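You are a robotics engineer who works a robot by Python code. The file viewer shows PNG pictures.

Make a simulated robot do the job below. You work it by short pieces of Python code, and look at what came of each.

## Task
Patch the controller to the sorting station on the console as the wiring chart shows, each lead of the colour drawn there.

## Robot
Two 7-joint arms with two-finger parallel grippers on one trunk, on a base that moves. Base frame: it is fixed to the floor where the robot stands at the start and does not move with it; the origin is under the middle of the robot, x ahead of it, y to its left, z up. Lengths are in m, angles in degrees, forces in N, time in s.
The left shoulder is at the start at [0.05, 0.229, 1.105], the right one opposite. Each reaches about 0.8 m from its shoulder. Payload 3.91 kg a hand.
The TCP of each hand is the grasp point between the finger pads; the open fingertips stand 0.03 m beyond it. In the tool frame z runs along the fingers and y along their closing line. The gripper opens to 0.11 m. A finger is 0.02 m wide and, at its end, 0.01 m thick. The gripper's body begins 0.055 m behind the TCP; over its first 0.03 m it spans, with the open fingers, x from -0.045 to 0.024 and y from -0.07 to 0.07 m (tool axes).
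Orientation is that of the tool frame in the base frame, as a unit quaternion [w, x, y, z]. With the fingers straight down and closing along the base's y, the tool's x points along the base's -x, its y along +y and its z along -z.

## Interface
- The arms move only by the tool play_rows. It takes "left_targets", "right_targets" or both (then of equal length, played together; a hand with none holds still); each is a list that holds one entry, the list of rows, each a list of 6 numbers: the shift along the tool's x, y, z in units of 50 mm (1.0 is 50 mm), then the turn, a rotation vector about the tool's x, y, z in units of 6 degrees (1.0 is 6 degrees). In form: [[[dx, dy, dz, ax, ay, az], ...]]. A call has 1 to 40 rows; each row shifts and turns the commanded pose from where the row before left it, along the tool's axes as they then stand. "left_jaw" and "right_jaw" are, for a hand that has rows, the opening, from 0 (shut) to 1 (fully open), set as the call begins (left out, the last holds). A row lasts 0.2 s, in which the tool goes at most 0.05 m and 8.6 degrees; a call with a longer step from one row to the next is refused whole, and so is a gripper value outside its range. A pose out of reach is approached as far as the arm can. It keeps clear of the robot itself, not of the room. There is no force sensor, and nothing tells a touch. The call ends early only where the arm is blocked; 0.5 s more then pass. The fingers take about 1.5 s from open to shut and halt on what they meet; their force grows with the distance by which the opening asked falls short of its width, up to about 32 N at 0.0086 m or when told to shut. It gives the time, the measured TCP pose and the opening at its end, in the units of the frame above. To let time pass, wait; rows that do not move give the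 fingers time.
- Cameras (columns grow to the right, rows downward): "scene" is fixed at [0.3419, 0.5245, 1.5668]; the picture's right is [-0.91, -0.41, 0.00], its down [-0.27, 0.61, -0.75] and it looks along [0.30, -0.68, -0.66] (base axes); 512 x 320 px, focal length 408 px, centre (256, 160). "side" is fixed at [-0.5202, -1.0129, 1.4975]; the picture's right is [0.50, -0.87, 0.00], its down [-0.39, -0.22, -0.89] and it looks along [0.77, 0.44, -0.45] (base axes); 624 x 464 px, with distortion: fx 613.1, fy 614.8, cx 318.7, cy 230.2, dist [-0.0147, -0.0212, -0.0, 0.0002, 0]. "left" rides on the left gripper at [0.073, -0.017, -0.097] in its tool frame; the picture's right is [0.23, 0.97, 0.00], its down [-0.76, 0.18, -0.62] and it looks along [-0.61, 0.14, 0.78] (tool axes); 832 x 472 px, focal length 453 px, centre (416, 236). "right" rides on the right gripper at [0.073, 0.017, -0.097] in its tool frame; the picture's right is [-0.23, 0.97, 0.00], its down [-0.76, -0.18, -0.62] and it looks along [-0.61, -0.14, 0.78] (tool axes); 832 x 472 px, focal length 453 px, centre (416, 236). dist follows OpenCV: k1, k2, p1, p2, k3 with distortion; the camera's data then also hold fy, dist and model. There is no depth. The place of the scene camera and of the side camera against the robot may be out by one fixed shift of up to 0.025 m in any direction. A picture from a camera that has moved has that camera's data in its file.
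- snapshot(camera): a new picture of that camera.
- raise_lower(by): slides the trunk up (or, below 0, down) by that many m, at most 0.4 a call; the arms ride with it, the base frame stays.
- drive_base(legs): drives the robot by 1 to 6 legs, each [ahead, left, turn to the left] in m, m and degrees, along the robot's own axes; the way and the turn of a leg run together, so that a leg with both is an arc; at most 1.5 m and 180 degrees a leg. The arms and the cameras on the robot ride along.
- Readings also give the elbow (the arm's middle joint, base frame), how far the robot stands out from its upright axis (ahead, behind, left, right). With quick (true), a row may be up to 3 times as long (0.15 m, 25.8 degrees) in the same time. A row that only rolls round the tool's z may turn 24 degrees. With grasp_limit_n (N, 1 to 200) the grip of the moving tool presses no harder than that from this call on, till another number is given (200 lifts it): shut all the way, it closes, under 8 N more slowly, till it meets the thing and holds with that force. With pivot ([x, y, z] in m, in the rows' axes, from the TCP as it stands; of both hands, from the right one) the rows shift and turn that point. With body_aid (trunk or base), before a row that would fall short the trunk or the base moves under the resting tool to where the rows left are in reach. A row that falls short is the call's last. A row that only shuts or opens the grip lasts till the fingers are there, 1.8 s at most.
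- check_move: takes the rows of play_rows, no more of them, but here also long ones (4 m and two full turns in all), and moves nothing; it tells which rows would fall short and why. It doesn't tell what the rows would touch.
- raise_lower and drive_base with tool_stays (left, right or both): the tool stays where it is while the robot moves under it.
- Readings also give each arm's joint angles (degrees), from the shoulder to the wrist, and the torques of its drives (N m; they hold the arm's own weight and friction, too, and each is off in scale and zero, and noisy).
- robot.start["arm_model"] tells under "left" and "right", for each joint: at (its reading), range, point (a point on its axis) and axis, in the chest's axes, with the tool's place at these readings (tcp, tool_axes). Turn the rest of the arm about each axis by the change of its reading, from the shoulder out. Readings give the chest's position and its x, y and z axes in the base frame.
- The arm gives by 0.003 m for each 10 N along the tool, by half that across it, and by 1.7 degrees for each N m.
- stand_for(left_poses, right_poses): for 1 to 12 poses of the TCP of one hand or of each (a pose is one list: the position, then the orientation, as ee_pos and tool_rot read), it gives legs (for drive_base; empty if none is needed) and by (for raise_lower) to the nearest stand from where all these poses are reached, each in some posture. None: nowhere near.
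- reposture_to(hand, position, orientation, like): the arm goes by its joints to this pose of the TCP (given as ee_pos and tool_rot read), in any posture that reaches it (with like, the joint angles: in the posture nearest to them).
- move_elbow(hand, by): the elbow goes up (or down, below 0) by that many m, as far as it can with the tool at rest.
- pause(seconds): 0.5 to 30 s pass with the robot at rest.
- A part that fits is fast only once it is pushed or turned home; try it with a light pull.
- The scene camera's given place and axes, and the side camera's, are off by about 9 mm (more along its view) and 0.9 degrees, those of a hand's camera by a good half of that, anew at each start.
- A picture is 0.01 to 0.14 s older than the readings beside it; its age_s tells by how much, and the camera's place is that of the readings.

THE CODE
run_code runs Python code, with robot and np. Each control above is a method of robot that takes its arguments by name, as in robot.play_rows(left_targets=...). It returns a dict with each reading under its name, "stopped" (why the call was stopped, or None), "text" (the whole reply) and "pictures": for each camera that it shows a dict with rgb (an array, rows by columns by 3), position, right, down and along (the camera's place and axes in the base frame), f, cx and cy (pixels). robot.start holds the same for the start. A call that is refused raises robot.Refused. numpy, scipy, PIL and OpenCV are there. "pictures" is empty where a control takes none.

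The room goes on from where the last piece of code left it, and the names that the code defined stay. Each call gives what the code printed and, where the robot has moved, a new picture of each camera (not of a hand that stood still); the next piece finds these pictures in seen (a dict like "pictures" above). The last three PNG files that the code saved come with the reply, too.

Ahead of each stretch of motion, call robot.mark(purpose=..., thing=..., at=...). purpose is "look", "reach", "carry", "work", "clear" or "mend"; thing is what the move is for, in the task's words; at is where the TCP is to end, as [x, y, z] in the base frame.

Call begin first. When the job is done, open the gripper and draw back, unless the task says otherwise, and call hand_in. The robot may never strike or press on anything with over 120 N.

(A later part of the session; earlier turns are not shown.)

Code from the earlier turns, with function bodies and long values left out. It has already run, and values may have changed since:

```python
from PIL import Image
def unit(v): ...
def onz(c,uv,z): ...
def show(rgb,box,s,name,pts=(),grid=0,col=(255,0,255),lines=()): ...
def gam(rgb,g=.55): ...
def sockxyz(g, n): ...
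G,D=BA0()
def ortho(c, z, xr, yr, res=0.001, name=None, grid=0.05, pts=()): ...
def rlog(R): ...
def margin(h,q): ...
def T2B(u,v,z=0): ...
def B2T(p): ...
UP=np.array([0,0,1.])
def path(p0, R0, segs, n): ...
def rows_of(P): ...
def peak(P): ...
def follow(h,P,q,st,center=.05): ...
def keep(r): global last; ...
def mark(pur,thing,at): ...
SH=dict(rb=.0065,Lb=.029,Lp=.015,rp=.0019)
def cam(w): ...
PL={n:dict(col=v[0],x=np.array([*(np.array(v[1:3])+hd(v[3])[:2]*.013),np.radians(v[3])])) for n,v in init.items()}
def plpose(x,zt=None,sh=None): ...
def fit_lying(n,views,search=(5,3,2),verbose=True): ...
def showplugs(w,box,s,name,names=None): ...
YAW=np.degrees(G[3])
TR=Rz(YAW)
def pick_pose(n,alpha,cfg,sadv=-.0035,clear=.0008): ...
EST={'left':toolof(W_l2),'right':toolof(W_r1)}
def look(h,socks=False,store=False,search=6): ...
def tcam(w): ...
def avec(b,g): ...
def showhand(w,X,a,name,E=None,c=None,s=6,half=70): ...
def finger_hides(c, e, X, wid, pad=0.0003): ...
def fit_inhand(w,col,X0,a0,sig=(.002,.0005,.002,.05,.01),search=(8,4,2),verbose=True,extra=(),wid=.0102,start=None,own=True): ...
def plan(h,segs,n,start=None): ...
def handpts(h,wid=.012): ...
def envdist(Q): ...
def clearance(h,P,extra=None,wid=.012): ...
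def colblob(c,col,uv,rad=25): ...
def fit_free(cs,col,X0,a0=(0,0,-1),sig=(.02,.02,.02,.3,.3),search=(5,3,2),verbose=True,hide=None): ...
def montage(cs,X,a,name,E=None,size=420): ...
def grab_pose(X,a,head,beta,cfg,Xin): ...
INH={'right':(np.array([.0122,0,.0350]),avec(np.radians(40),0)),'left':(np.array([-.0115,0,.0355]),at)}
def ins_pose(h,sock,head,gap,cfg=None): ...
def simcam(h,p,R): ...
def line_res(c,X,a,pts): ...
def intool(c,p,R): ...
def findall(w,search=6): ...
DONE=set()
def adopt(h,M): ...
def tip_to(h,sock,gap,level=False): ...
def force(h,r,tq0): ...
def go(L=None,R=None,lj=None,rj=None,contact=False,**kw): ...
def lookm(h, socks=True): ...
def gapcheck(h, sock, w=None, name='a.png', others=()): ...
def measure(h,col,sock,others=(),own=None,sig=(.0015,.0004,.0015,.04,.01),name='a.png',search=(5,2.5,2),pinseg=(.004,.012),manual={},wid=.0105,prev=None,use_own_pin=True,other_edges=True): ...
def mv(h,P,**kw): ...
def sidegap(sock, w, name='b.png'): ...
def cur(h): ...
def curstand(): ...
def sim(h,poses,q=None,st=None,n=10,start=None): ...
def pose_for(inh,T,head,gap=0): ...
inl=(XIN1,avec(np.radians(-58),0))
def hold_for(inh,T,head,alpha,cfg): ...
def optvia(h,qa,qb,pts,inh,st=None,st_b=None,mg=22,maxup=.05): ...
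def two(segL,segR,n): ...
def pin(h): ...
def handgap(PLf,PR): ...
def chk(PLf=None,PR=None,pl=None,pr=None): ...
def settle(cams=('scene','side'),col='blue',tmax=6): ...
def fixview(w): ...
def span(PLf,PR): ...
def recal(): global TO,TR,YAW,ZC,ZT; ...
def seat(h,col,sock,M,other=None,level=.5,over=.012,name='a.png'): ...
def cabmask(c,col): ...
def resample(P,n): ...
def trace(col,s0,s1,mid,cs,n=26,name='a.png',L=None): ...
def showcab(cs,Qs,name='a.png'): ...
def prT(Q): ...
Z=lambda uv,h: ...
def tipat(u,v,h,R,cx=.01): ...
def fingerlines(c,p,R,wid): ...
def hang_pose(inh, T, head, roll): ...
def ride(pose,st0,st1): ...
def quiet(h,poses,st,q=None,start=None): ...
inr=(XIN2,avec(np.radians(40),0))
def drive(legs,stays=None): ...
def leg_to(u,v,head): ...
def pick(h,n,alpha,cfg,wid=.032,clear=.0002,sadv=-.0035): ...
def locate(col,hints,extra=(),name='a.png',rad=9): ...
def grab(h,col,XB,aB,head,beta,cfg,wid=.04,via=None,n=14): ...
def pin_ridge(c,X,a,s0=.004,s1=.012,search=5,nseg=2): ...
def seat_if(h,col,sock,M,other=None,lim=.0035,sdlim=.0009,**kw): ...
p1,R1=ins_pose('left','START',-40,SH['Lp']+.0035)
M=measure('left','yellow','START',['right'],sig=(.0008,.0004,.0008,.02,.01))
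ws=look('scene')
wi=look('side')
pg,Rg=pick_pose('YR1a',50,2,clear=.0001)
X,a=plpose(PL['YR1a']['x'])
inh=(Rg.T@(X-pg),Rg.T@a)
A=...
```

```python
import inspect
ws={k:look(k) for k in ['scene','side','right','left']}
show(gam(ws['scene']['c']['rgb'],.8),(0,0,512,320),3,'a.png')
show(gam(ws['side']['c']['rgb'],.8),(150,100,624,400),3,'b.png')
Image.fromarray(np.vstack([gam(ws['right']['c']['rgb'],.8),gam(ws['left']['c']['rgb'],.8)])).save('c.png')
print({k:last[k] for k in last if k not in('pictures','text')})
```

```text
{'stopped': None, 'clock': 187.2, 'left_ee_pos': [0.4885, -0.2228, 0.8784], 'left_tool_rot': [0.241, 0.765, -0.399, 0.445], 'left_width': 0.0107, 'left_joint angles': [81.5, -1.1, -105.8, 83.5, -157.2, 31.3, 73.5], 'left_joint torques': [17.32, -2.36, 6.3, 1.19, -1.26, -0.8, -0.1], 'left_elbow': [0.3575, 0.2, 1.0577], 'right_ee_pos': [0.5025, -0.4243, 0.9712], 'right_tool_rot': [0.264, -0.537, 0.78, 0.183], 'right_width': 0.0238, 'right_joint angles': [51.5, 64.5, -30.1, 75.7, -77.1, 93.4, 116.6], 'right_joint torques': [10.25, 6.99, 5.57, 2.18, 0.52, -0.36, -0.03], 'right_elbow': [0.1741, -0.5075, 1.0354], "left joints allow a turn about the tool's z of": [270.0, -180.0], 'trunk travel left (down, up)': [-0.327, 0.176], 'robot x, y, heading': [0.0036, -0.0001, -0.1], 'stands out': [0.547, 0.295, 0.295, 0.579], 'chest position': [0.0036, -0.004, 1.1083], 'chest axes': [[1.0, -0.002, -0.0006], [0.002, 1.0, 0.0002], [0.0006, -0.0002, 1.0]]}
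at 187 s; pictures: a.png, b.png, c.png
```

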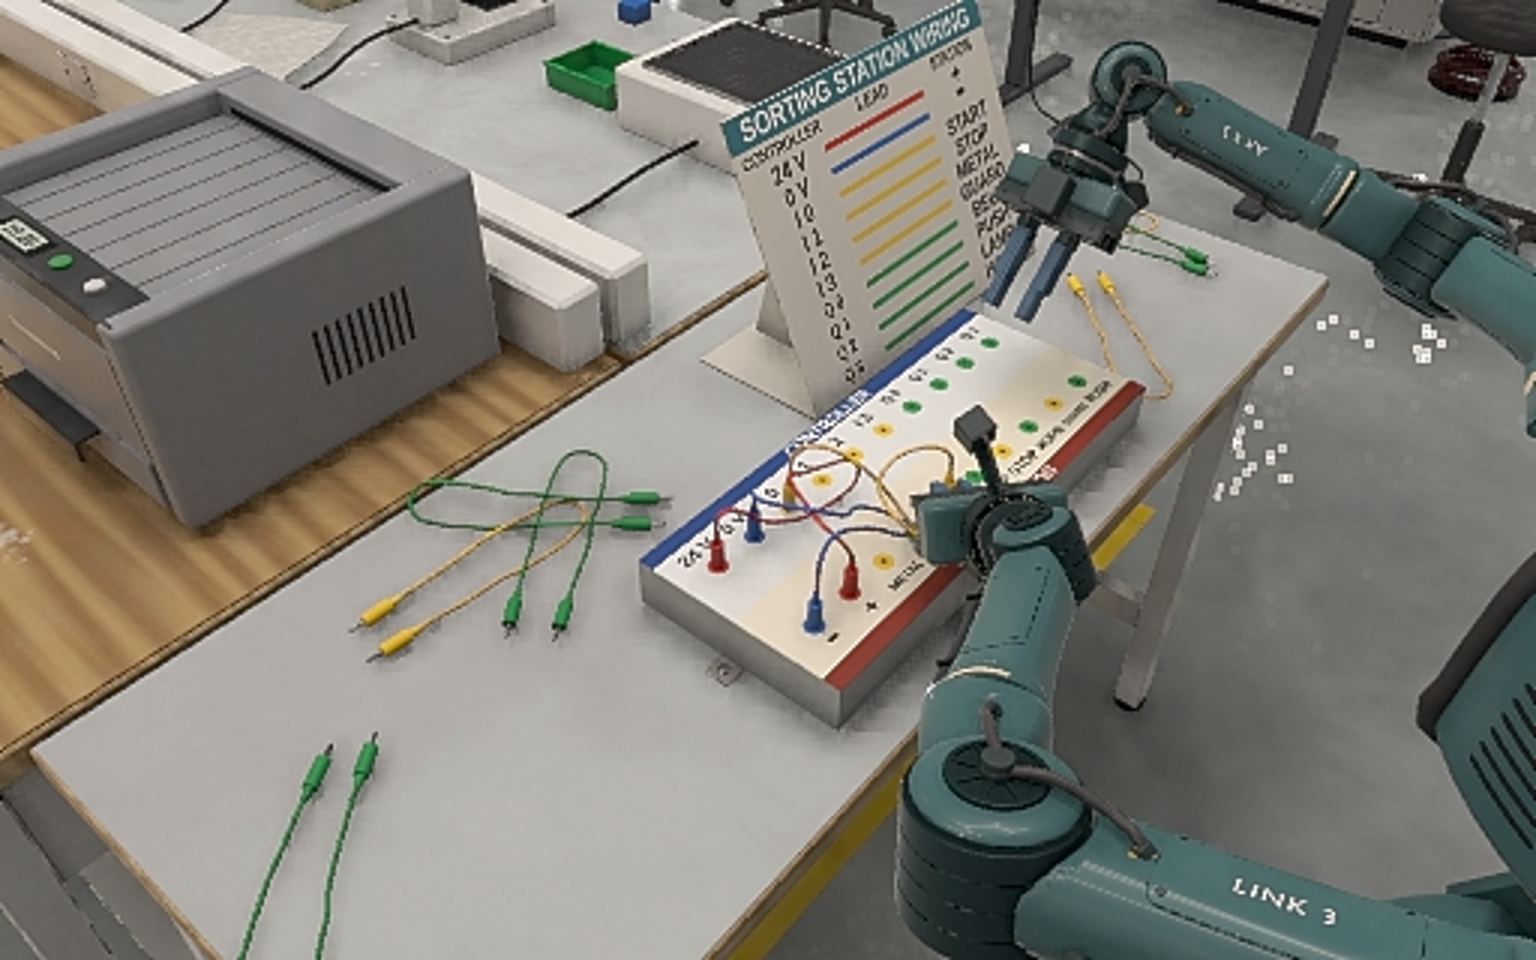

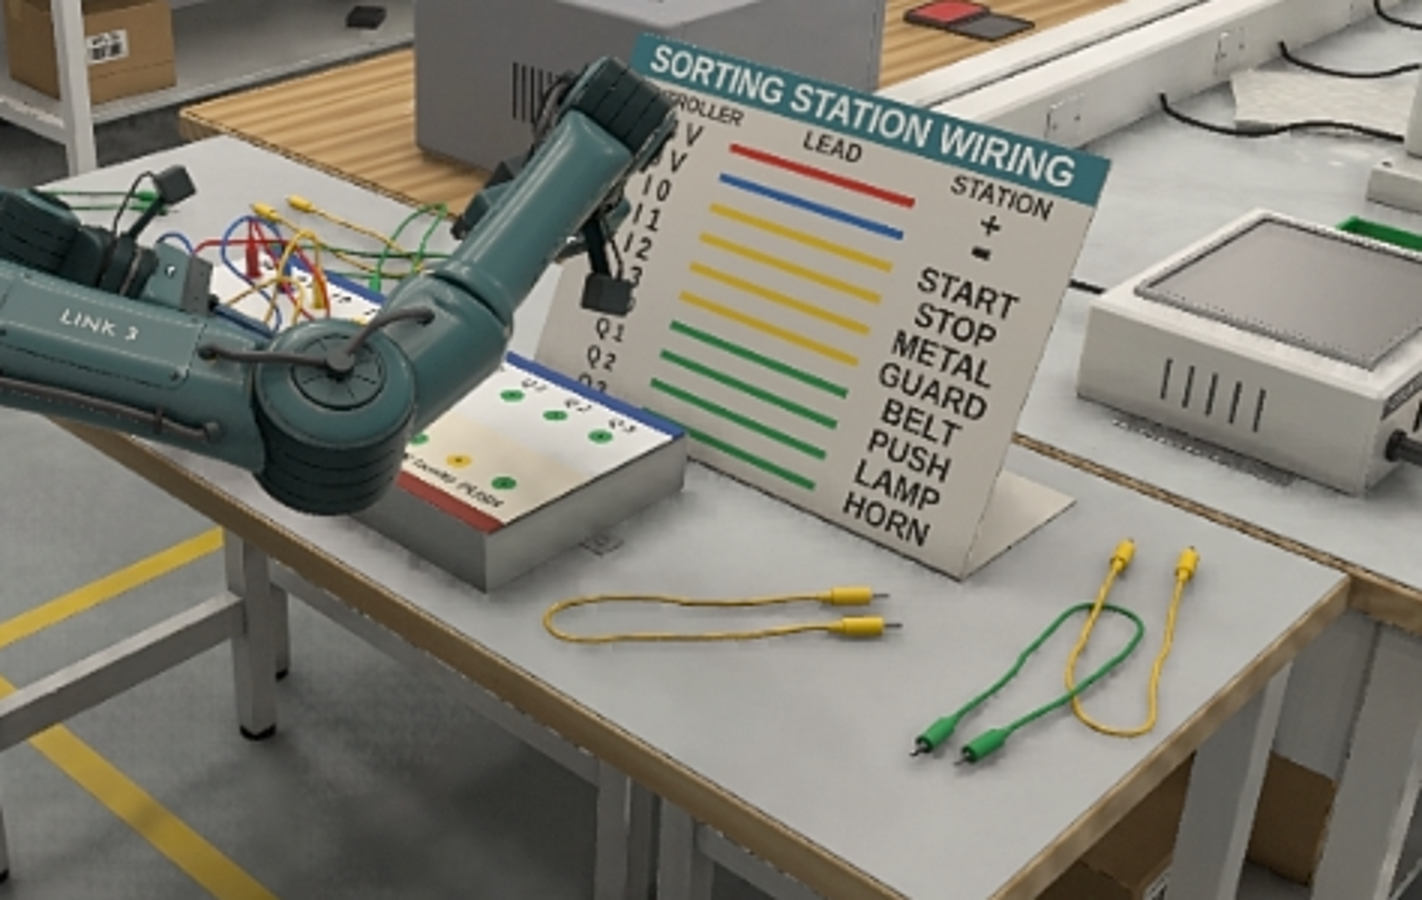

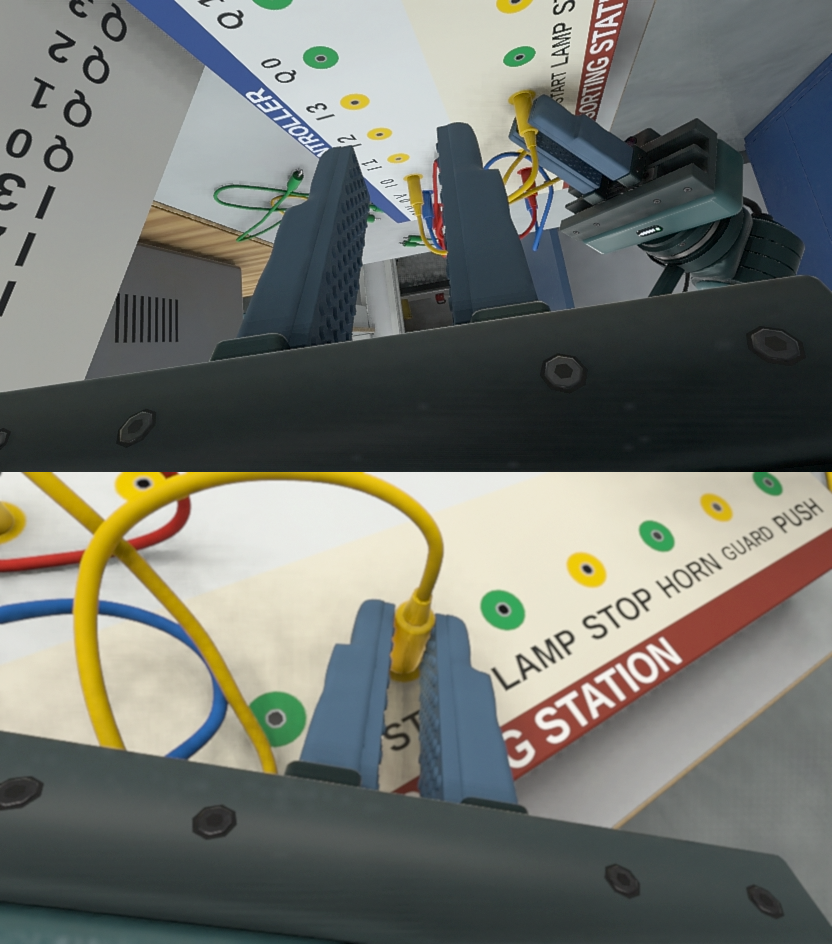

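```python
print(B2T(EST['left'][0]),B2T(EST['right'][0]))
fit_lying('YR1a',[ws['side'],ws['scene']]); fit_lying('YR1b',[ws['side'],ws['scene']])
pg,Rg=pick_pose('YR1a',50,2,clear=.0001); print(B2T(pg))
pl,Rl=EST['left']; 
pw,Rw=pose_for(inl,T2B(-.15,0,.94),-42)
print(B2T(pw),inl,inr)
```

```text
[-0.0693  0.0388  0.88  ] [-0.0012 -0.1499  0.9696]
YR1a [ 0.4671 -0.7362] -59.5 moved [-0.1 -0.2] [(24, 0.34), (12, 0.14)]
YR1b [ 0.4973 -0.7172] -58.4 moved [-0.2  0.1] [(24, 0.18), (12, 0.22)]
[ 0.0257 -0.437   0.8273]
[-0.1633  0.012   0.9689] (array([-0.015 ,  0.    ,  0.0305]), array([-0.848 ,  0.    ,  0.5299])) (array([0.0114, 0.    , 0.0341]), array([0.6428, 0.    , 0.766 ]))
at 187 s; pictures: none, as the robot has not moved
```

```python
pre=pg-Rg[:,2]*.07
PLf,PR=two([(pl-UP*.002,None,0,1),(pl-UP*.002-Rl[:,2]*.04,None,2,7),(pw,Rw,4.5,14)],
           [(T2B(-.04,-.29,1.0),None,0,12),(None,Rg,0,19),(pre,None,7,20)],20)
ok=chk(PLf,PR); print([B2T(p).round(3).tolist() for p,_ in PR[::3]])
_=sim('right',[PR[len(PR)//3],PR[2*len(PR)//3],PR[-1],(pg,Rg)])
```

```text
left 22 rows {('finger', 'console'): (4.4, 2)}
right 22 rows {}
hands apart 0.149
every row is in reach
[[-0.001, -0.15, 0.97], [-0.005, -0.165, 0.973], [-0.018, -0.209, 0.982], [-0.031, -0.264, 0.99], [-0.034, -0.307, 0.975], [-0.026, -0.347, 0.934], [-0.017, -0.382, 0.893], [-0.013, -0.398, 0.875]]
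   right 0 [69, 77, -53, 80, -81, 95, 103] err 0.0 margin 20
   right 1 [65, 91, -70, 101, -126, 75, 85] err 0.0 margin 21
   right 2 [56, 91, -77, 96, -147, 58, 91] err 0.0 margin 17
   right 3 [53, 82, -77, 77, -147, 48, 88] err 0.0 margin 17
at 187 s; pictures: scene, side
```

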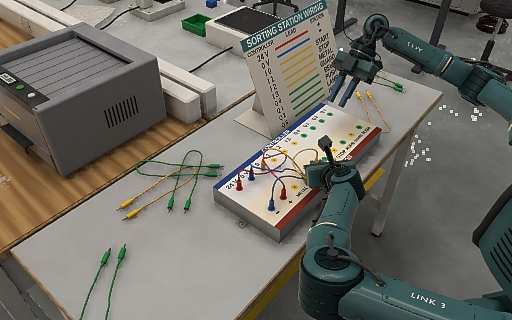

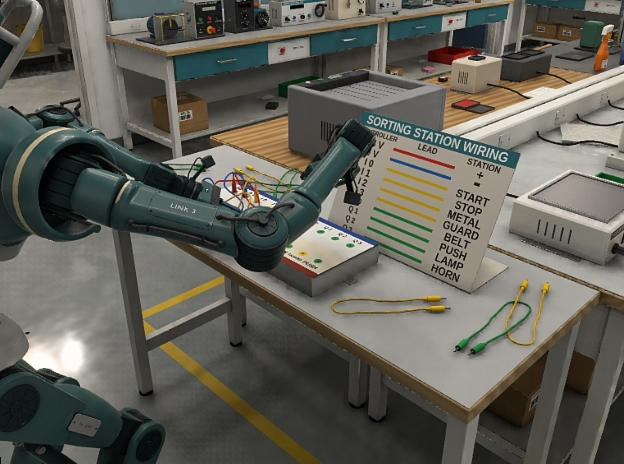

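```python
mark('reach','yellow lead for I1-STOP',pg)
r=go(L=PLf,R=PR,lj=.026,rj=.032)
w=look('right'); fit_lying('YR1a',[w]); fit_lying('YR1b',[w])
showplugs(w,(200,60,640,360),3,'a.png',['YR1a','YR1b'])
```

```text
left t 191.8 off mm [ 1.8  0.6 -0.4] deg [ 0.03 -0.24 -0.11] w 0.0254 q [94.2, -0.7, -100.0, 105.1, -145.4, 48.8, 75.3] chest z 1.1052
right t 191.8 off mm [-0.5  2.6  0.9] deg [0.16 0.2  0.11] w 0.0319 q [32.7, 91.0, -53.6, 96.0, -146.2, 57.8, 91.0] chest z 1.1052
YR1a [ 0.4685 -0.7372] -57.9 moved [ 1.4 -1. ] [(101, 0.34)]
YR1b [ 0.4989 -0.718 ] -57.4 moved [ 1.6 -0.9] [(100, 0.32)]
at 192 s; pictures: scene, right, left, side, a.png
```

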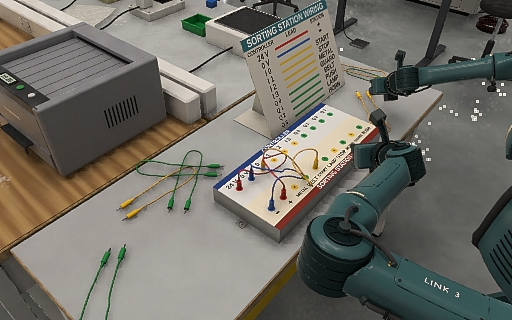

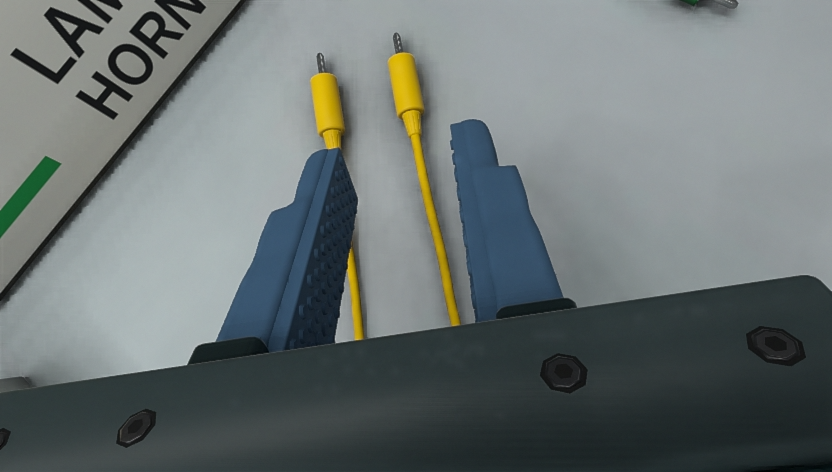

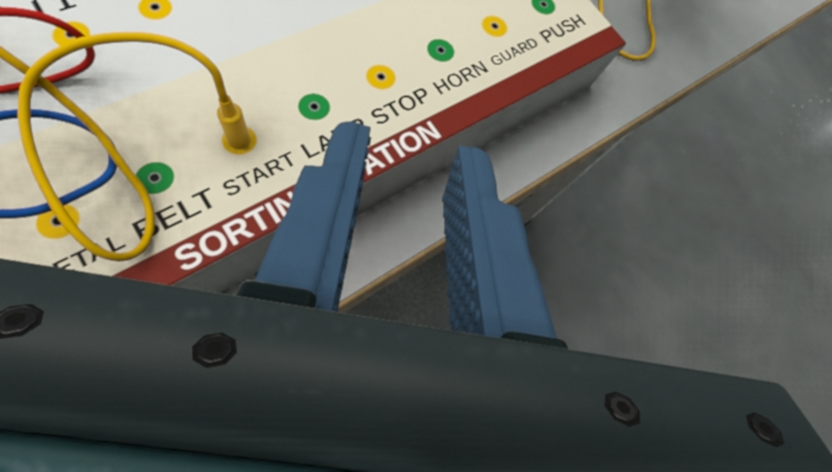

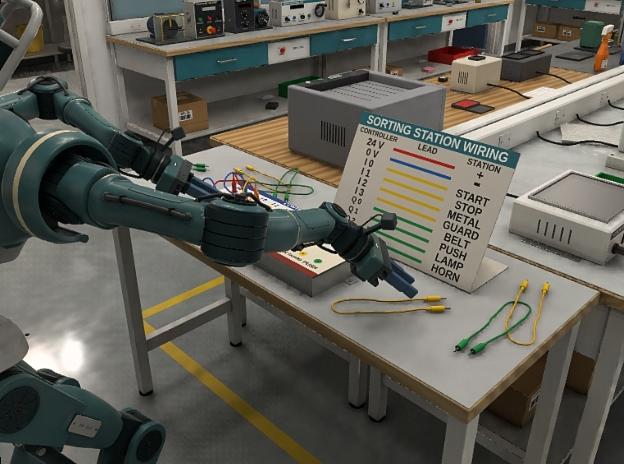

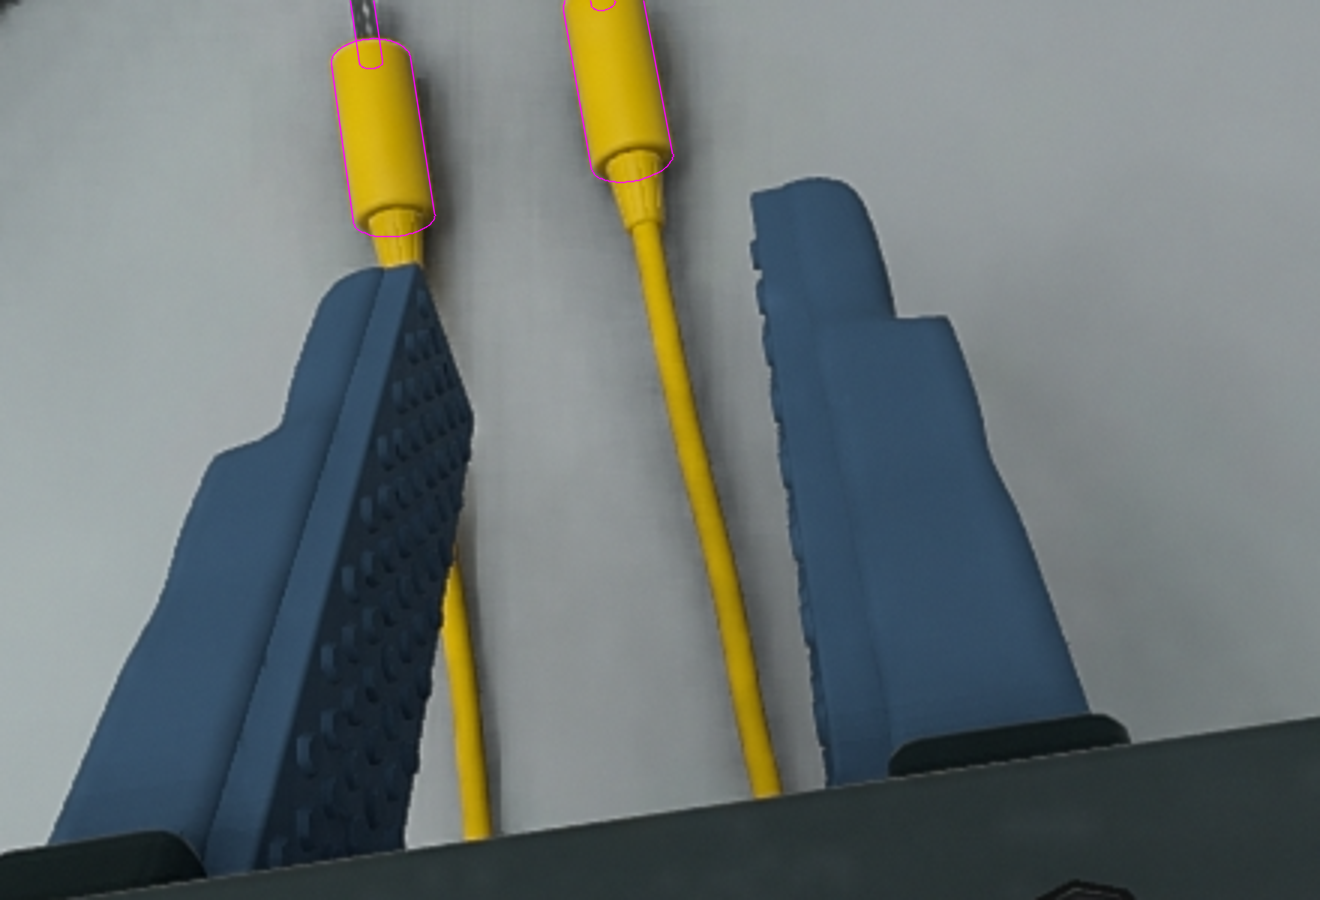

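```python
print(pick('right','YR1a',50,2,clear=.0001)); print(INH['right'])
```

```text
right t 193.8 off mm [ 0.8 -1.6 -0.2] deg [-0.05  0.29 -0.04] w 0.0319 q [33.1, 80.7, -53.0, 76.5, -147.4, 47.7, 81.6] chest z 1.1052
in hand X mm [ 3.3  -0.43 37.83] beta,gam [39.4 -0.5] sd [0.17 0.06 0.28] [0.8 0.2] tip [12.51 -0.54 49.03] [(100, 0.09)]
right t 194.5 off mm [ 0.5 -1.  -0.2] deg [-0.03  0.2  -0.02] w 0.0103 q [33.1, 80.7, -53.0, 76.5, -147.4, 47.7, 81.7] chest z 1.1052
in hand X mm [ 3.69  0.2  37.13] beta,gam [39.7  0. ] sd [0.25 0.12 0.48] [0.8 0.5] tip [12.94  0.21 48.29] [(21, 0.09)]
True
(array([0.0037, 0.0002, 0.0371]), array([0.6383, 0.0008, 0.7698]))
at 195 s; pictures: scene, right, side, a.png
```

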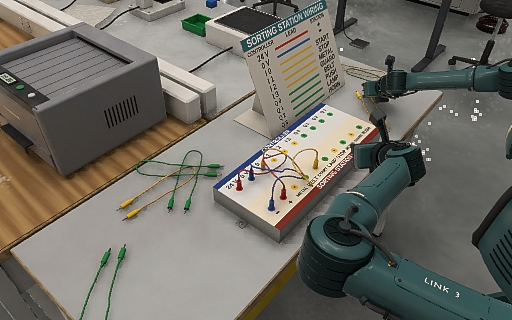

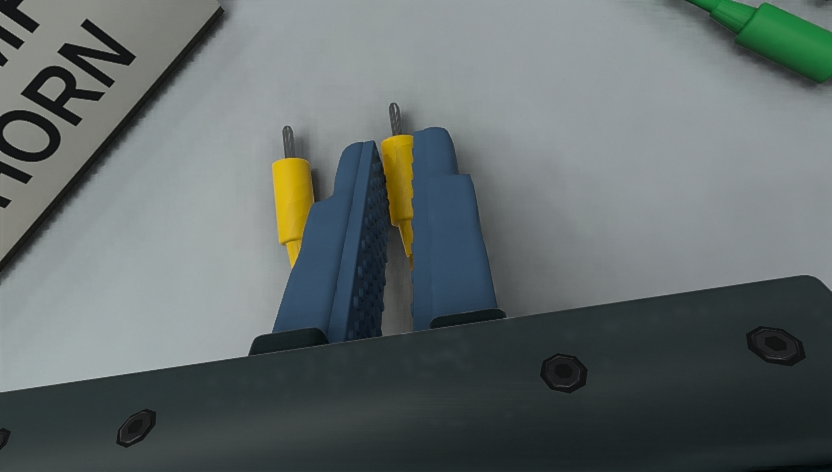

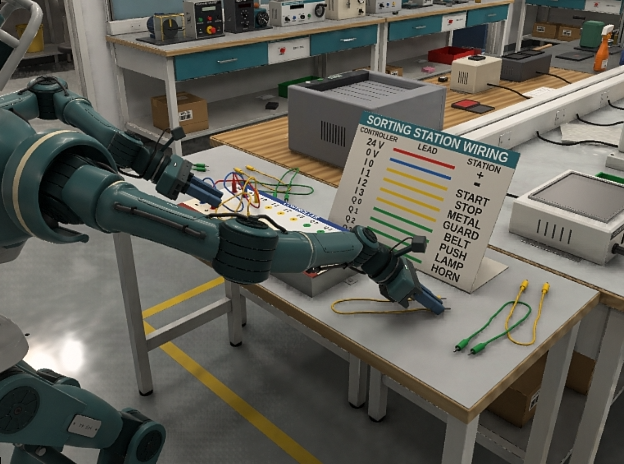

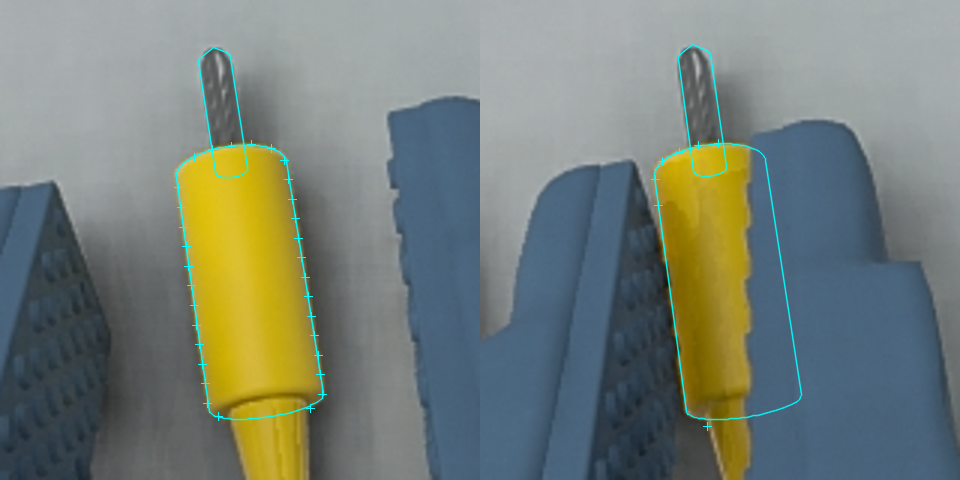

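```python
inh=INH['right']; p0,R0=EST['right']
v1=pose_for(inh,T2B(-.02,-.37,1.0),75); v2=pose_for(inh,T2B(-.07,-.32,1.22),55); v3=pose_for(inh,T2B(-.075,-.115,1.265),62)
P=plan('right',[(p0+UP*.04,None,0,4),(v1[0],None,1.5,13),(None,v1[1],2,15),(v2[0],None,7,20),(None,v3[1],14,26),(v3[0],None,15,30)],30)
ok=chk(None,P,None,pin('right')); print([B2T(p+R@inh[0]).round(3).tolist() for p,R in P[::3]])
_=sim('right',P[3::3],n=3)
```

```text
right 51 rows {('finger', 'table'): (-0.0, 0), ('pin', 'table'): (5.8, 0)}
hands apart 0.217
Traceback (most recent call last):
  File "code100", line 4, in <module>
    ok=chk(None,P,None,pin('right')); print([B2T(p+R@inh[0]).round(3).tolist() for p,R in P[::3]])
  File "code47", line 16, in chk
    t=robot.check_move(**a)['text']; print(t); return t=='every row is in reach'
      ~~~~~~~~~~~~~~~~^^^^^
Refused: the rows must be a list of 1 to 40 entries
at 195 s; pictures: none, as the robot has not moved
```

```python
print(np.degrees(np.linalg.norm(rlog(v3[1]@R0.T))), np.degrees(np.linalg.norm(rlog(v1[1]@R0.T))), TR.T@unit(rlog(v3[1]@R0.T)))
P=plan('right',[(p0+UP*.04,None,0,4),(T2B(-.03,-.37,1.03),None,1.5,15),(None,v3[1],1.5,27),(v2[0],None,8,22),(v3[0],None,16,30)],30)
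ok=chk(None,P,None,pin('right')); print([B2T(p+R@inh[0]).round(3).tolist() for p,R in P[::3]]); print([(TR.T@R@inh[1]).round(2).tolist() for p,R in P[::3]])
_=sim('right',P[3::3],n=3)
```

```text
111.93068339823176 105.47908201502402 [ 0.838   0.1452 -0.526 ]
right 30 rows {('finger', 'table'): (-0.0, 0), ('pin', 'table'): (5.8, 0)}
hands apart 0.217
every row is in reach
[[0.05, -0.46, 0.806], [0.047, -0.457, 0.846], [0.035, -0.443, 0.881], [0.01, -0.414, 0.941], [-0.019, -0.383, 1.018], [-0.046, -0.356, 1.105], [-0.064, -0.326, 1.18], [-0.073, -0.271, 1.225], [-0.074, -0.193, 1.247], [-0.075, -0.135, 1.261], [-0.075, -0.115, 1.265]]
[[0.74, -0.67, -0.01], [0.73, -0.68, -0.03], [0.69, -0.72, -0.1], [0.6, -0.76, -0.25], [0.45, -0.75, -0.49], [0.27, -0.62, -0.74], [0.12, -0.39, -0.91], [0.04, -0.19, -0.98], [0.01, -0.06, -1.0], [-0.0, 0.0, -1.0], [-0.0, 0.0, -1.0]]
   right 0 [36, 84, -52, 80, -142, 52, 78] err 0.0 margin 17
   right 1 [39, 88, -49, 85, -133, 59, 76] err 0.0 margin 22
   right 2 [45, 91, -43, 90, -121, 73, 76] err 0.0 margin 31
   right 3 [57, 87, -32, 86, -111, 96, 79] err 0.0 margin 19
   right 4 [90, 78, -43, 73, -107, 115, 88] err 0.0166 margin 0
   right 5 [132, 73, -83, 58, -88, 115, 105] err 0.0374 margin 0
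   right 6 [146, 70, -99, 58, -69, 115, 125] err 0.0233 margin 0
   right 7 [143, 70, -94, 68, -62, 110, 145] err 0.0084 margin 0
   right 8 [141, 67, -92, 74, -59, 103, 156] err 0.0 margin 5
   right 9 [140, 66, -91, 76, -58, 102, 159] err 0.0 margin 12
at 195 s; pictures: scene, side
```

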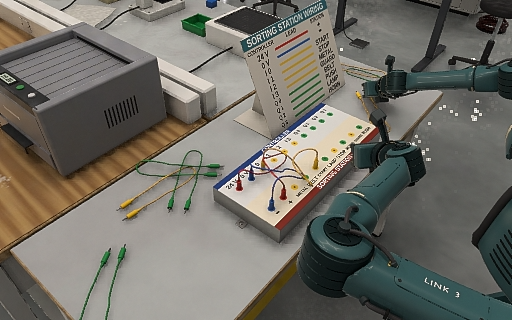

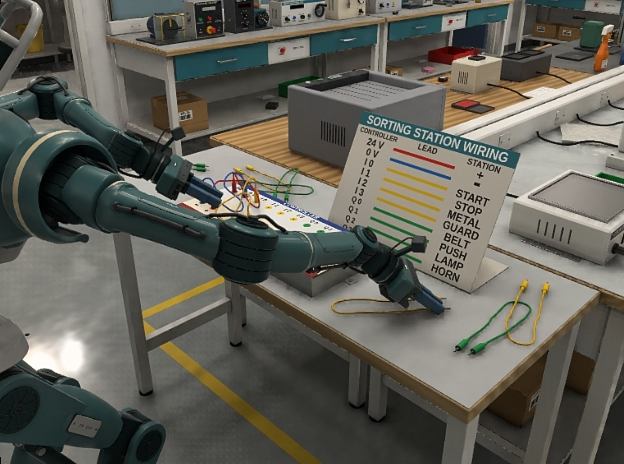

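```python
def marg(h,P,st=None,q=None):
    Q,E=follow(h,P,cur(h) if q is None else q,st or curstand(),center=.06); m=[margin(h,x) for x in Q]
    return round(float(E.max()),4),[int(round(v)) for v in m[::3]],np.degrees(Q[-1]).round().astype(int).tolist()
qb=np.radians([140,66,-91,76,-58,102,159])
vs=optvia('right',cur('right'),qb,[T2B(.0,-.41,.95),T2B(-.05,-.36,1.12),T2B(-.07,-.27,1.24)],inh,mg=15)
for a,b in[(1.5,27),(6,30),(10,30),(12,32)]:
    P=plan('right',[(p0+UP*.04,None,0,4),(T2B(-.03,-.37,1.03),None,1.5,15),(None,v3[1],a,b),(v2[0],None,8,22),(v3[0],None,16,30)],max(30,b)); print(a,b,len(P)-1,marg('right',P))
```

```text
via [64, 94, -61, 92, -115, 71, 87] tool head -35 pitch -55 pin(T) [ 0.5  -0.8  -0.34]
   via [101, 95, -61, 90, -95, 94, 100] tool head 3 pitch -54 pin(T) [ 0.45 -0.61 -0.65]
   via [129, 86, -71, 85, -80, 100, 128] tool head 31 pitch -41 pin(T) [ 0.46 -0.23 -0.86]
1.5 27 30 (0.036, [17, 22, 31, 42, 19, 0, 0, 0, 5, 12, 13], [140, 66, -92, 76, -58, 102, 159])
6 30 30 (0.0432, [17, 21, 23, 32, 30, 0, 0, 0, 3, 10, 13], [142, 66, -94, 76, -57, 101, 159])
10 30 35 (0.0441, [17, 20, 22, 26, 32, 30, 2, 0, 0, 0, 6, 12], [142, 66, -94, 76, -57, 101, 159])
12 32 38 (0.0435, [17, 20, 22, 26, 31, 35, 11, 0, 0, 0, 2, 8, 13], [142, 66, -95, 76, -57, 101, 159])
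at 195 s; pictures: none, as the robot has not moved
```

```python
from scipy.interpolate import CubicSpline, PchipInterpolator
from scipy.spatial.transform import Rotation as Rot, RotationSpline
def spline(poses,n=None,vmax=.046,wmax=8.0,ease=.22,nmax=40):
    # a smooth path through the poses, with soft start and end
    ps=np.array([p for p,_ in poses]); Rs=[R for _,R in poses]
    seg=[max(np.linalg.norm(ps[i+1]-ps[i])/vmax,np.degrees(np.linalg.norm(rlog(Rs[i+1]@Rs[i].T)))/wmax,.8) for i in range(len(ps)-1)]
    t=np.r_[0,np.cumsum(seg)]; cp=PchipInterpolator(t,ps); cr=RotationSpline(t,Rot.from_matrix(Rs))
    for m in range(n or int(t[-1]),200):
        x=np.linspace(0,1,400); v=np.minimum(1,np.minimum(x,1-x)/ease); v=np.sin(v*np.pi/2)**1; s=np.cumsum(v); s=(s-s[0])/(s[-1]-s[0])
        tt=np.interp(np.linspace(0,1,m+1),x,s)*t[-1]; P=[(cp(k),cr(k).as_matrix()) for k in tt]; a,b=peak(P)
        if a<.049 and b<8.45: return P
P=spline([(p0,R0),(p0+UP*.03,R0)]+vs+[v3],n=28)
print(len(P)-1,marg('right',P)); ok=chk(None,P,None,pin('right')); print([B2T(p+R@inh[0]).round(3).tolist() for p,R in P[::2]])
```

```text
28 (0.0, [17, 20, 32, 46, 38, 32, 30, 33, 23, 16], [0, 131, 18, 76, -23, 84, 138])
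right 28 rows {('finger', 'table'): (-0.0, 0), ('pin', 'table'): (5.8, 0)}
hands apart 0.217
every row is in reach
[[0.05, -0.46, 0.806], [0.05, -0.46, 0.821], [0.048, -0.458, 0.854], [0.033, -0.443, 0.891], [0.011, -0.421, 0.927], [-0.009, -0.403, 0.973], [-0.029, -0.389, 1.032], [-0.046, -0.372, 1.092], [-0.052, -0.347, 1.145], [-0.058, -0.315, 1.198], [-0.067, -0.278, 1.236], [-0.076, -0.233, 1.252], [-0.078, -0.178, 1.262], [-0.076, -0.132, 1.265], [-0.075, -0.115, 1.265]]
at 195 s; pictures: scene, side
```

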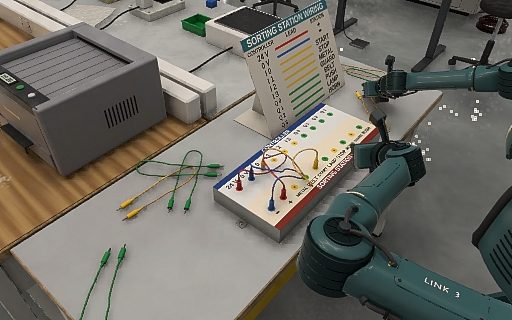

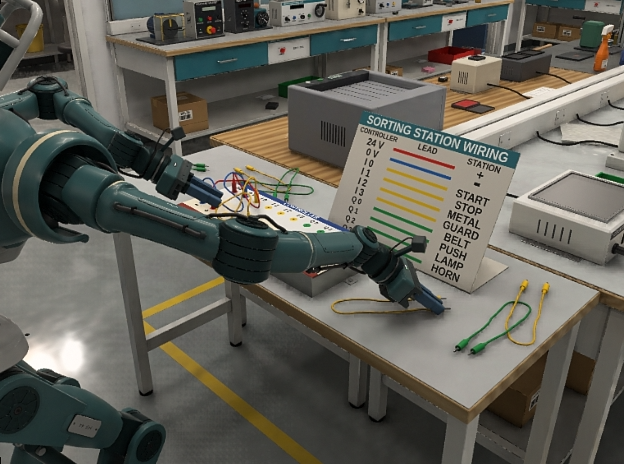

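```python
vs=optvia('right',cur('right'),qb,[T2B(.035,-.44,.95),T2B(.015,-.41,1.14),T2B(-.04,-.31,1.255)],inh,mg=15)
P=spline([(p0,R0),(p0+UP*.03,R0)]+vs+[v3],n=32)
print(len(P)-1,marg('right',P)); ok=chk(None,P,None,pin('right')); print([B2T(p+R@inh[0]).round(3).tolist() for p,R in P[::2]])
ext=P+[pose_for(inh,T2B(.02,.08,1.14),75),pose_for(inh,T2B(.07,.1,.95),84),pose_for(inh,'I1',84,-.012)]
print(robot.check_move(right_targets=[rows_of(ext)])['text'])
```

```text
via [66, 89, -62, 82, -120, 67, 85] tool head -36 pitch -51 pin(T) [ 0.5  -0.82 -0.27]
   via [105, 86, -64, 75, -106, 88, 94] tool head -7 pitch -48 pin(T) [ 0.45 -0.69 -0.56]
   via [134, 81, -75, 75, -88, 100, 122] tool head 23 pitch -41 pin(T) [ 0.46 -0.32 -0.83]
32 (0.0, [17, 19, 28, 40, 42, 30, 19, 10, 6, 2, 6], [128, 65, -73, 76, -64, 107, 162])
right 32 rows {('finger', 'table'): (-0.0, 0), ('pin', 'table'): (5.8, 0)}
hands apart 0.217
every row is in reach
[[0.05, -0.46, 0.806], [0.05, -0.46, 0.818], [0.049, -0.459, 0.846], [0.047, -0.456, 0.878], [0.041, -0.449, 0.91], [0.035, -0.44, 0.948], [0.03, -0.433, 0.999], [0.025, -0.425, 1.061], [0.018, -0.415, 1.12], [0.007, -0.398, 1.168], [-0.013, -0.368, 1.216], [-0.034, -0.328, 1.249], [-0.048, -0.283, 1.259], [-0.06, -0.228, 1.262], [-0.07, -0.173, 1.264], [-0.074, -0.13, 1.265], [-0.075, -0.115, 1.265]]
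every row is in reach
at 195 s; pictures: scene, side
```

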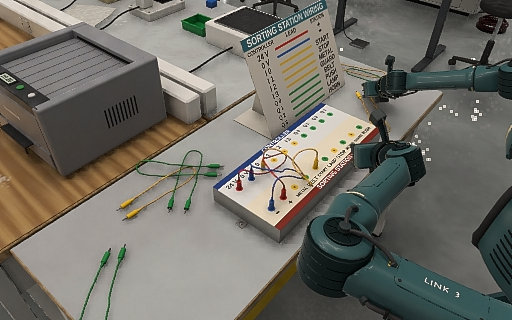

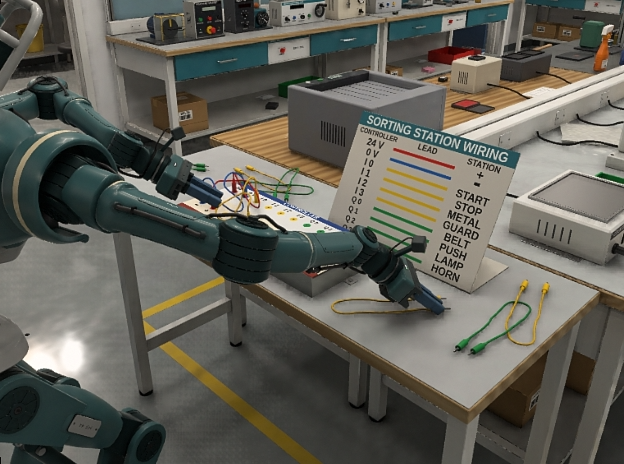

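```python
mark('carry','yellow lead for I1-STOP',P[-1][0]); r=mv('right',P); r=keep(robot.pause(seconds=2))
```

```text
right t 201.4 off mm [ 0.6  1.5 -0.3] deg [-0.22  0.03  0.13] w 0.0103 q [123.3, 64.8, -67.1, 76.7, -66.4, 107.8, 162.6] chest z 1.1072
at 203 s; pictures: scene, right, side
```

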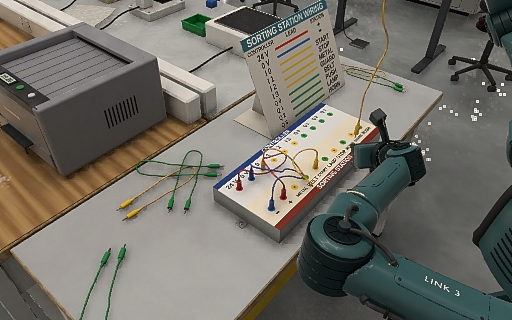

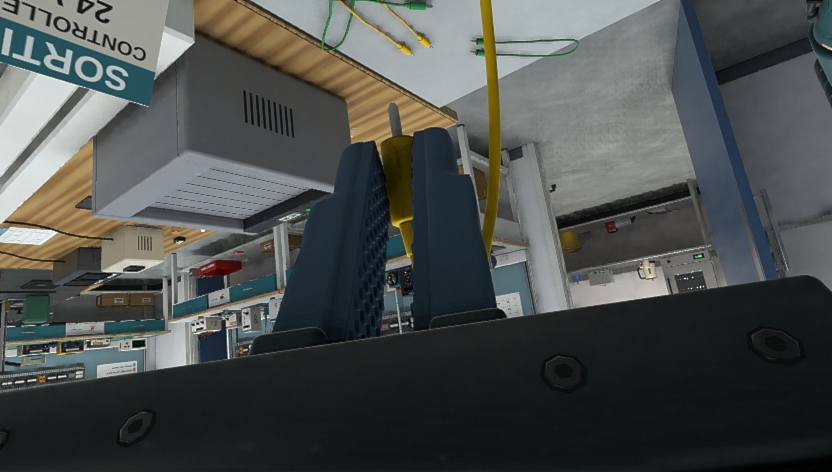

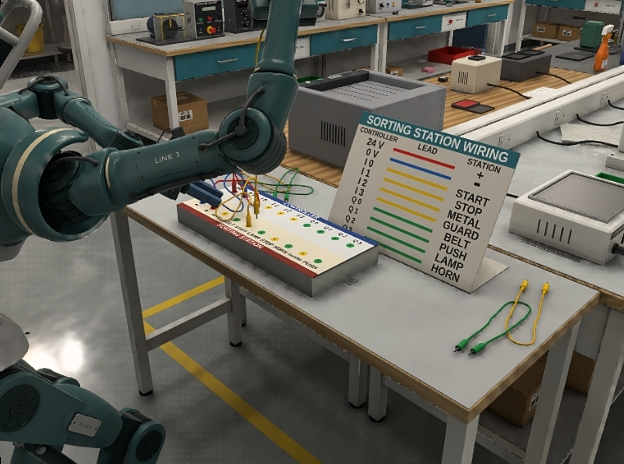

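```python
wl=look('left'); Image.fromarray(wl['c']['rgb']).save('b.png')
XB,aB=locate('yellow',{'scene':(358,129),'side':(257,207)},extra=['left']); print(B2T(XB),TR.T@aB)
```

```text
left sees ['I1', 'I2', 'METAL', 'BELT', 'LAMP', 'STOP', 'HORN', 'GUARD', 'PUSH'] mean shift px [-0.5  0.4]
[-0.0953 -0.0624  0.9448] [[-0.3, -0.6], [-0.5, 0.6]] [[353.9, 131.1], [256.0, 205.1]]
plug [ 0.4337 -0.3209  0.931 ] T [-0.0947 -0.069   0.931 ] dir(T) [ 0.035 -0.03  -0.999] sd [0.17 0.39 0.34] [0.7 1.6] [(20, 0.27), (22, 0.22), (60, 0.28)]
[-0.0947 -0.069   0.931 ] [ 0.0348 -0.0296 -0.999 ]
at 204 s; pictures: b.png, a.png
```

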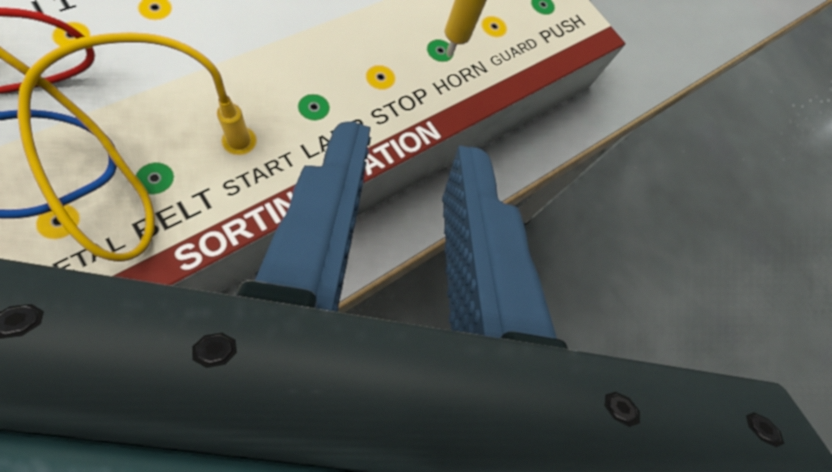

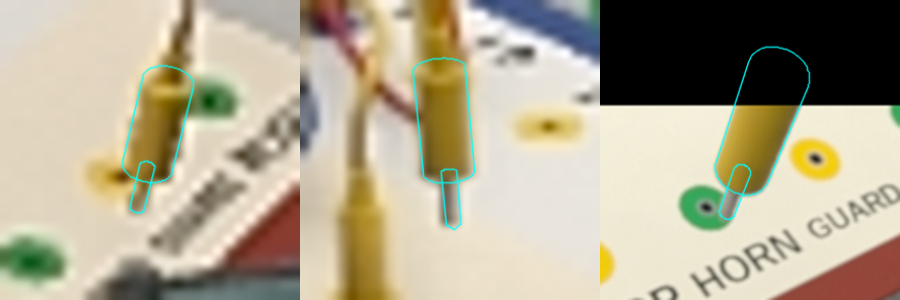

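```python
X1=XB.copy(); XB,aB=locate('yellow',{'scene':(355,130),'side':(256,206)},extra=['left'],name='b.png'); print('moved',(XB-X1)*1e3)
if np.linalg.norm(XB-X1)<.004: print(grab('left','yellow',XB,aB,-45,58,1,n=9))
```

```text
left sees ['I1', 'I2', 'METAL', 'BELT', 'LAMP', 'STOP', 'HORN', 'GUARD', 'PUSH'] mean shift px [-0.5  0.4]
[-0.0955 -0.0627  0.9442] [[-0.2, -0.4], [-0.4, 0.4]] [[353.9, 131.1], [255.9, 205.5]]
plug [ 0.4337 -0.3208  0.9311] T [-0.0948 -0.0689  0.9311] dir(T) [ 0.026 -0.014 -1.   ] sd [0.12 0.25 0.28] [0.3 0.3] [(20, 0.28), (22, 0.23), (60, 0.32)]
moved [-0.0431  0.1037  0.0227]
left 10 rows {}
hands apart 0.174
every row is in reach
left t 206.5 off mm [0.2 1.2 0.3] deg [ 0.26 -0.02 -0.06] w 0.0397 q [93.4, -14.0, -101.7, 81.5, -137.9, 37.1, 65.7] chest z 1.1044
in hand X mm [-16.35  -0.94  32.46] beta,gam [-58.   -0.5] sd [0.39 0.05 0.51] [0.5 0.2] tip [-28.64  -1.05  40.15] [(100, 0.27)]
off mm [-1.3 -0.9  2. ]
left t 207.3 off mm [-0.2  0.9  0.2] deg [ 0.18 -0.02 -0.04] w 0.0106 q [93.4, -14.0, -101.7, 81.5, -137.9, 37.1, 65.7] chest z 1.1044
in hand X mm [-16.07  -0.17  32.22] beta,gam [-58.6  -0.5] sd [0.53 0.12 0.73] [0.7 0.5] tip [-28.45  -0.28  39.77] [(29, 0.14)]
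True
at 207 s; pictures: scene, left, side, b.png, a.png
```

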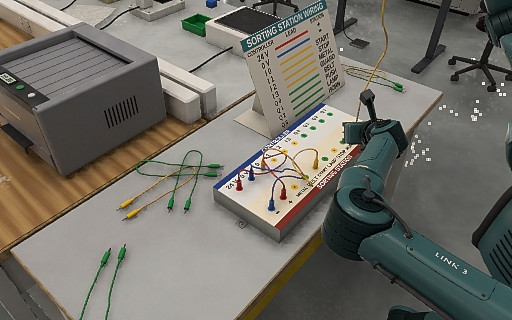

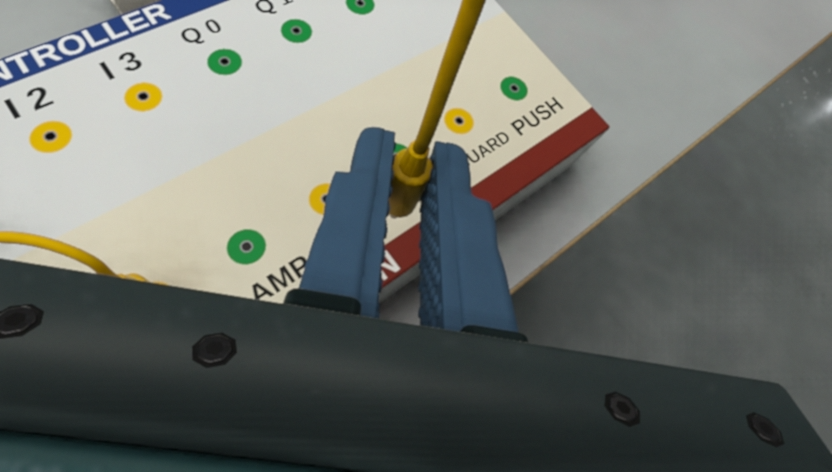

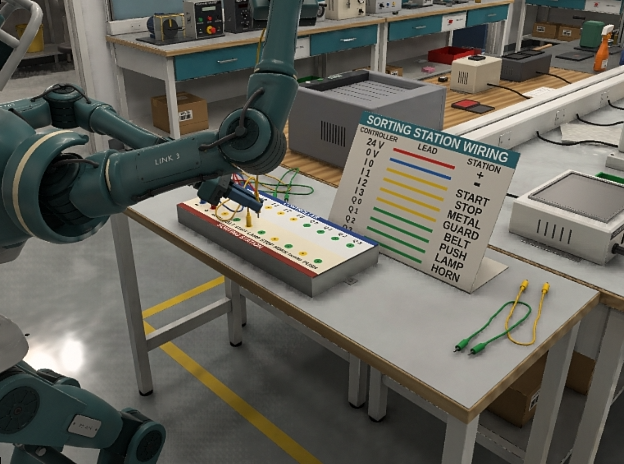

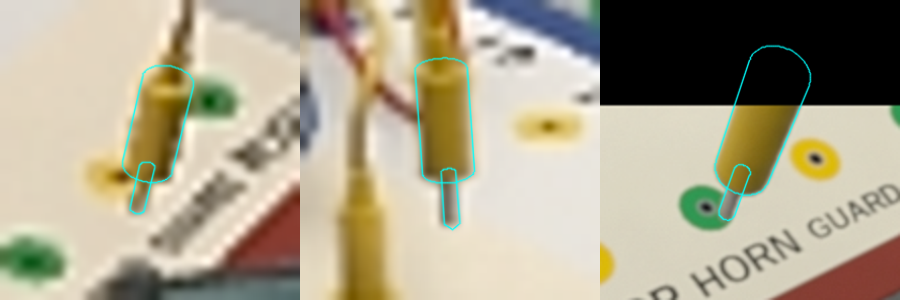

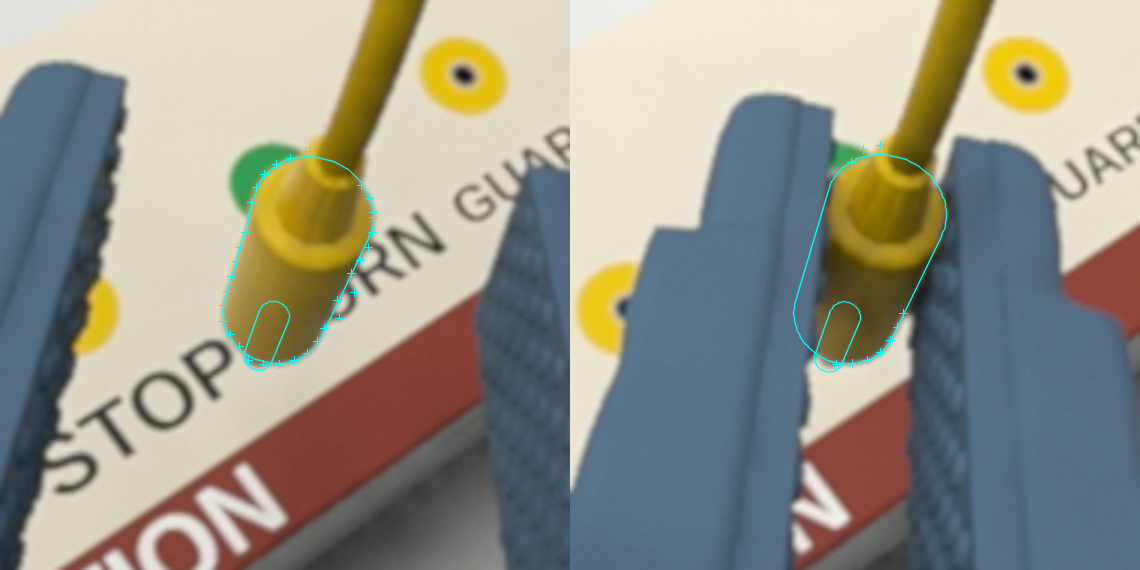

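```python
def plugclear(h,P,wid=.012,socks=None,top=.05):
    H,nf=handpts(h,wid); out={}
    for s in socks or DONE:
        S_=sockxyz(G,s); d=9
        for p,R in P:
            W=p+H@R.T-S_; dd=np.hypot(np.hypot(W[:,0],W[:,1]),np.maximum(0,W[:,2]-top)); d=min(d,dd.min())
        if d<.04: out[s]=round(float(d-.006)*1e3,1)
    return out
for hh in(-42,-35,-30):
    ps=ins_pose('left','STOP',hh,0); print(hh,plugclear('left',[ps],top=.06),quiet('left',[ps,ins_pose('left','STOP',hh,-.012)],curstand()))
ph,Rh=ins_pose('left','STOP',-34,SH['Lp']+.004)
pa,Ra=pose_for(INH['right'],T2B(.02,.07,1.145),75)
PLf,PR=two([(ph+UP*.015,Rh,0,10),(ph,None,6,13)],[(pa,Ra,0,13)],13); chk(PLf,PR,pin('left'),pin('right')); print(span(PLf,PR),plugclear('left',PLf,top=.06))
```

```text
-42 {'START': 14.8} [([75, -18, -97, 65, -145, 34, 53], 0.0, 5), ([72, -18, -96, 64, -147, 33, 52], 0.0, 5)]
-35 {'START': 13.7} [([77, -20, -100, 65, -151, 40, 66], 0.0, 3), ([75, -20, -101, 64, -153, 39, 67], 0.0, 3)]
-30 {'START': 16.5} [([77, -22, -102, 65, -154, 45, 73], 0.0, 1), ([77, -23, -103, 63, -155, 43, 75], 0.0, 0)]
left 13 rows {('pin', 'console'): (4.0, 13)}
right 13 rows {}
hands apart 0.122
every row is in reach
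[0.34 0.34 0.33 0.32 0.31 0.31 0.32] {'START': 32.1}
at 207 s; pictures: scene, side
```

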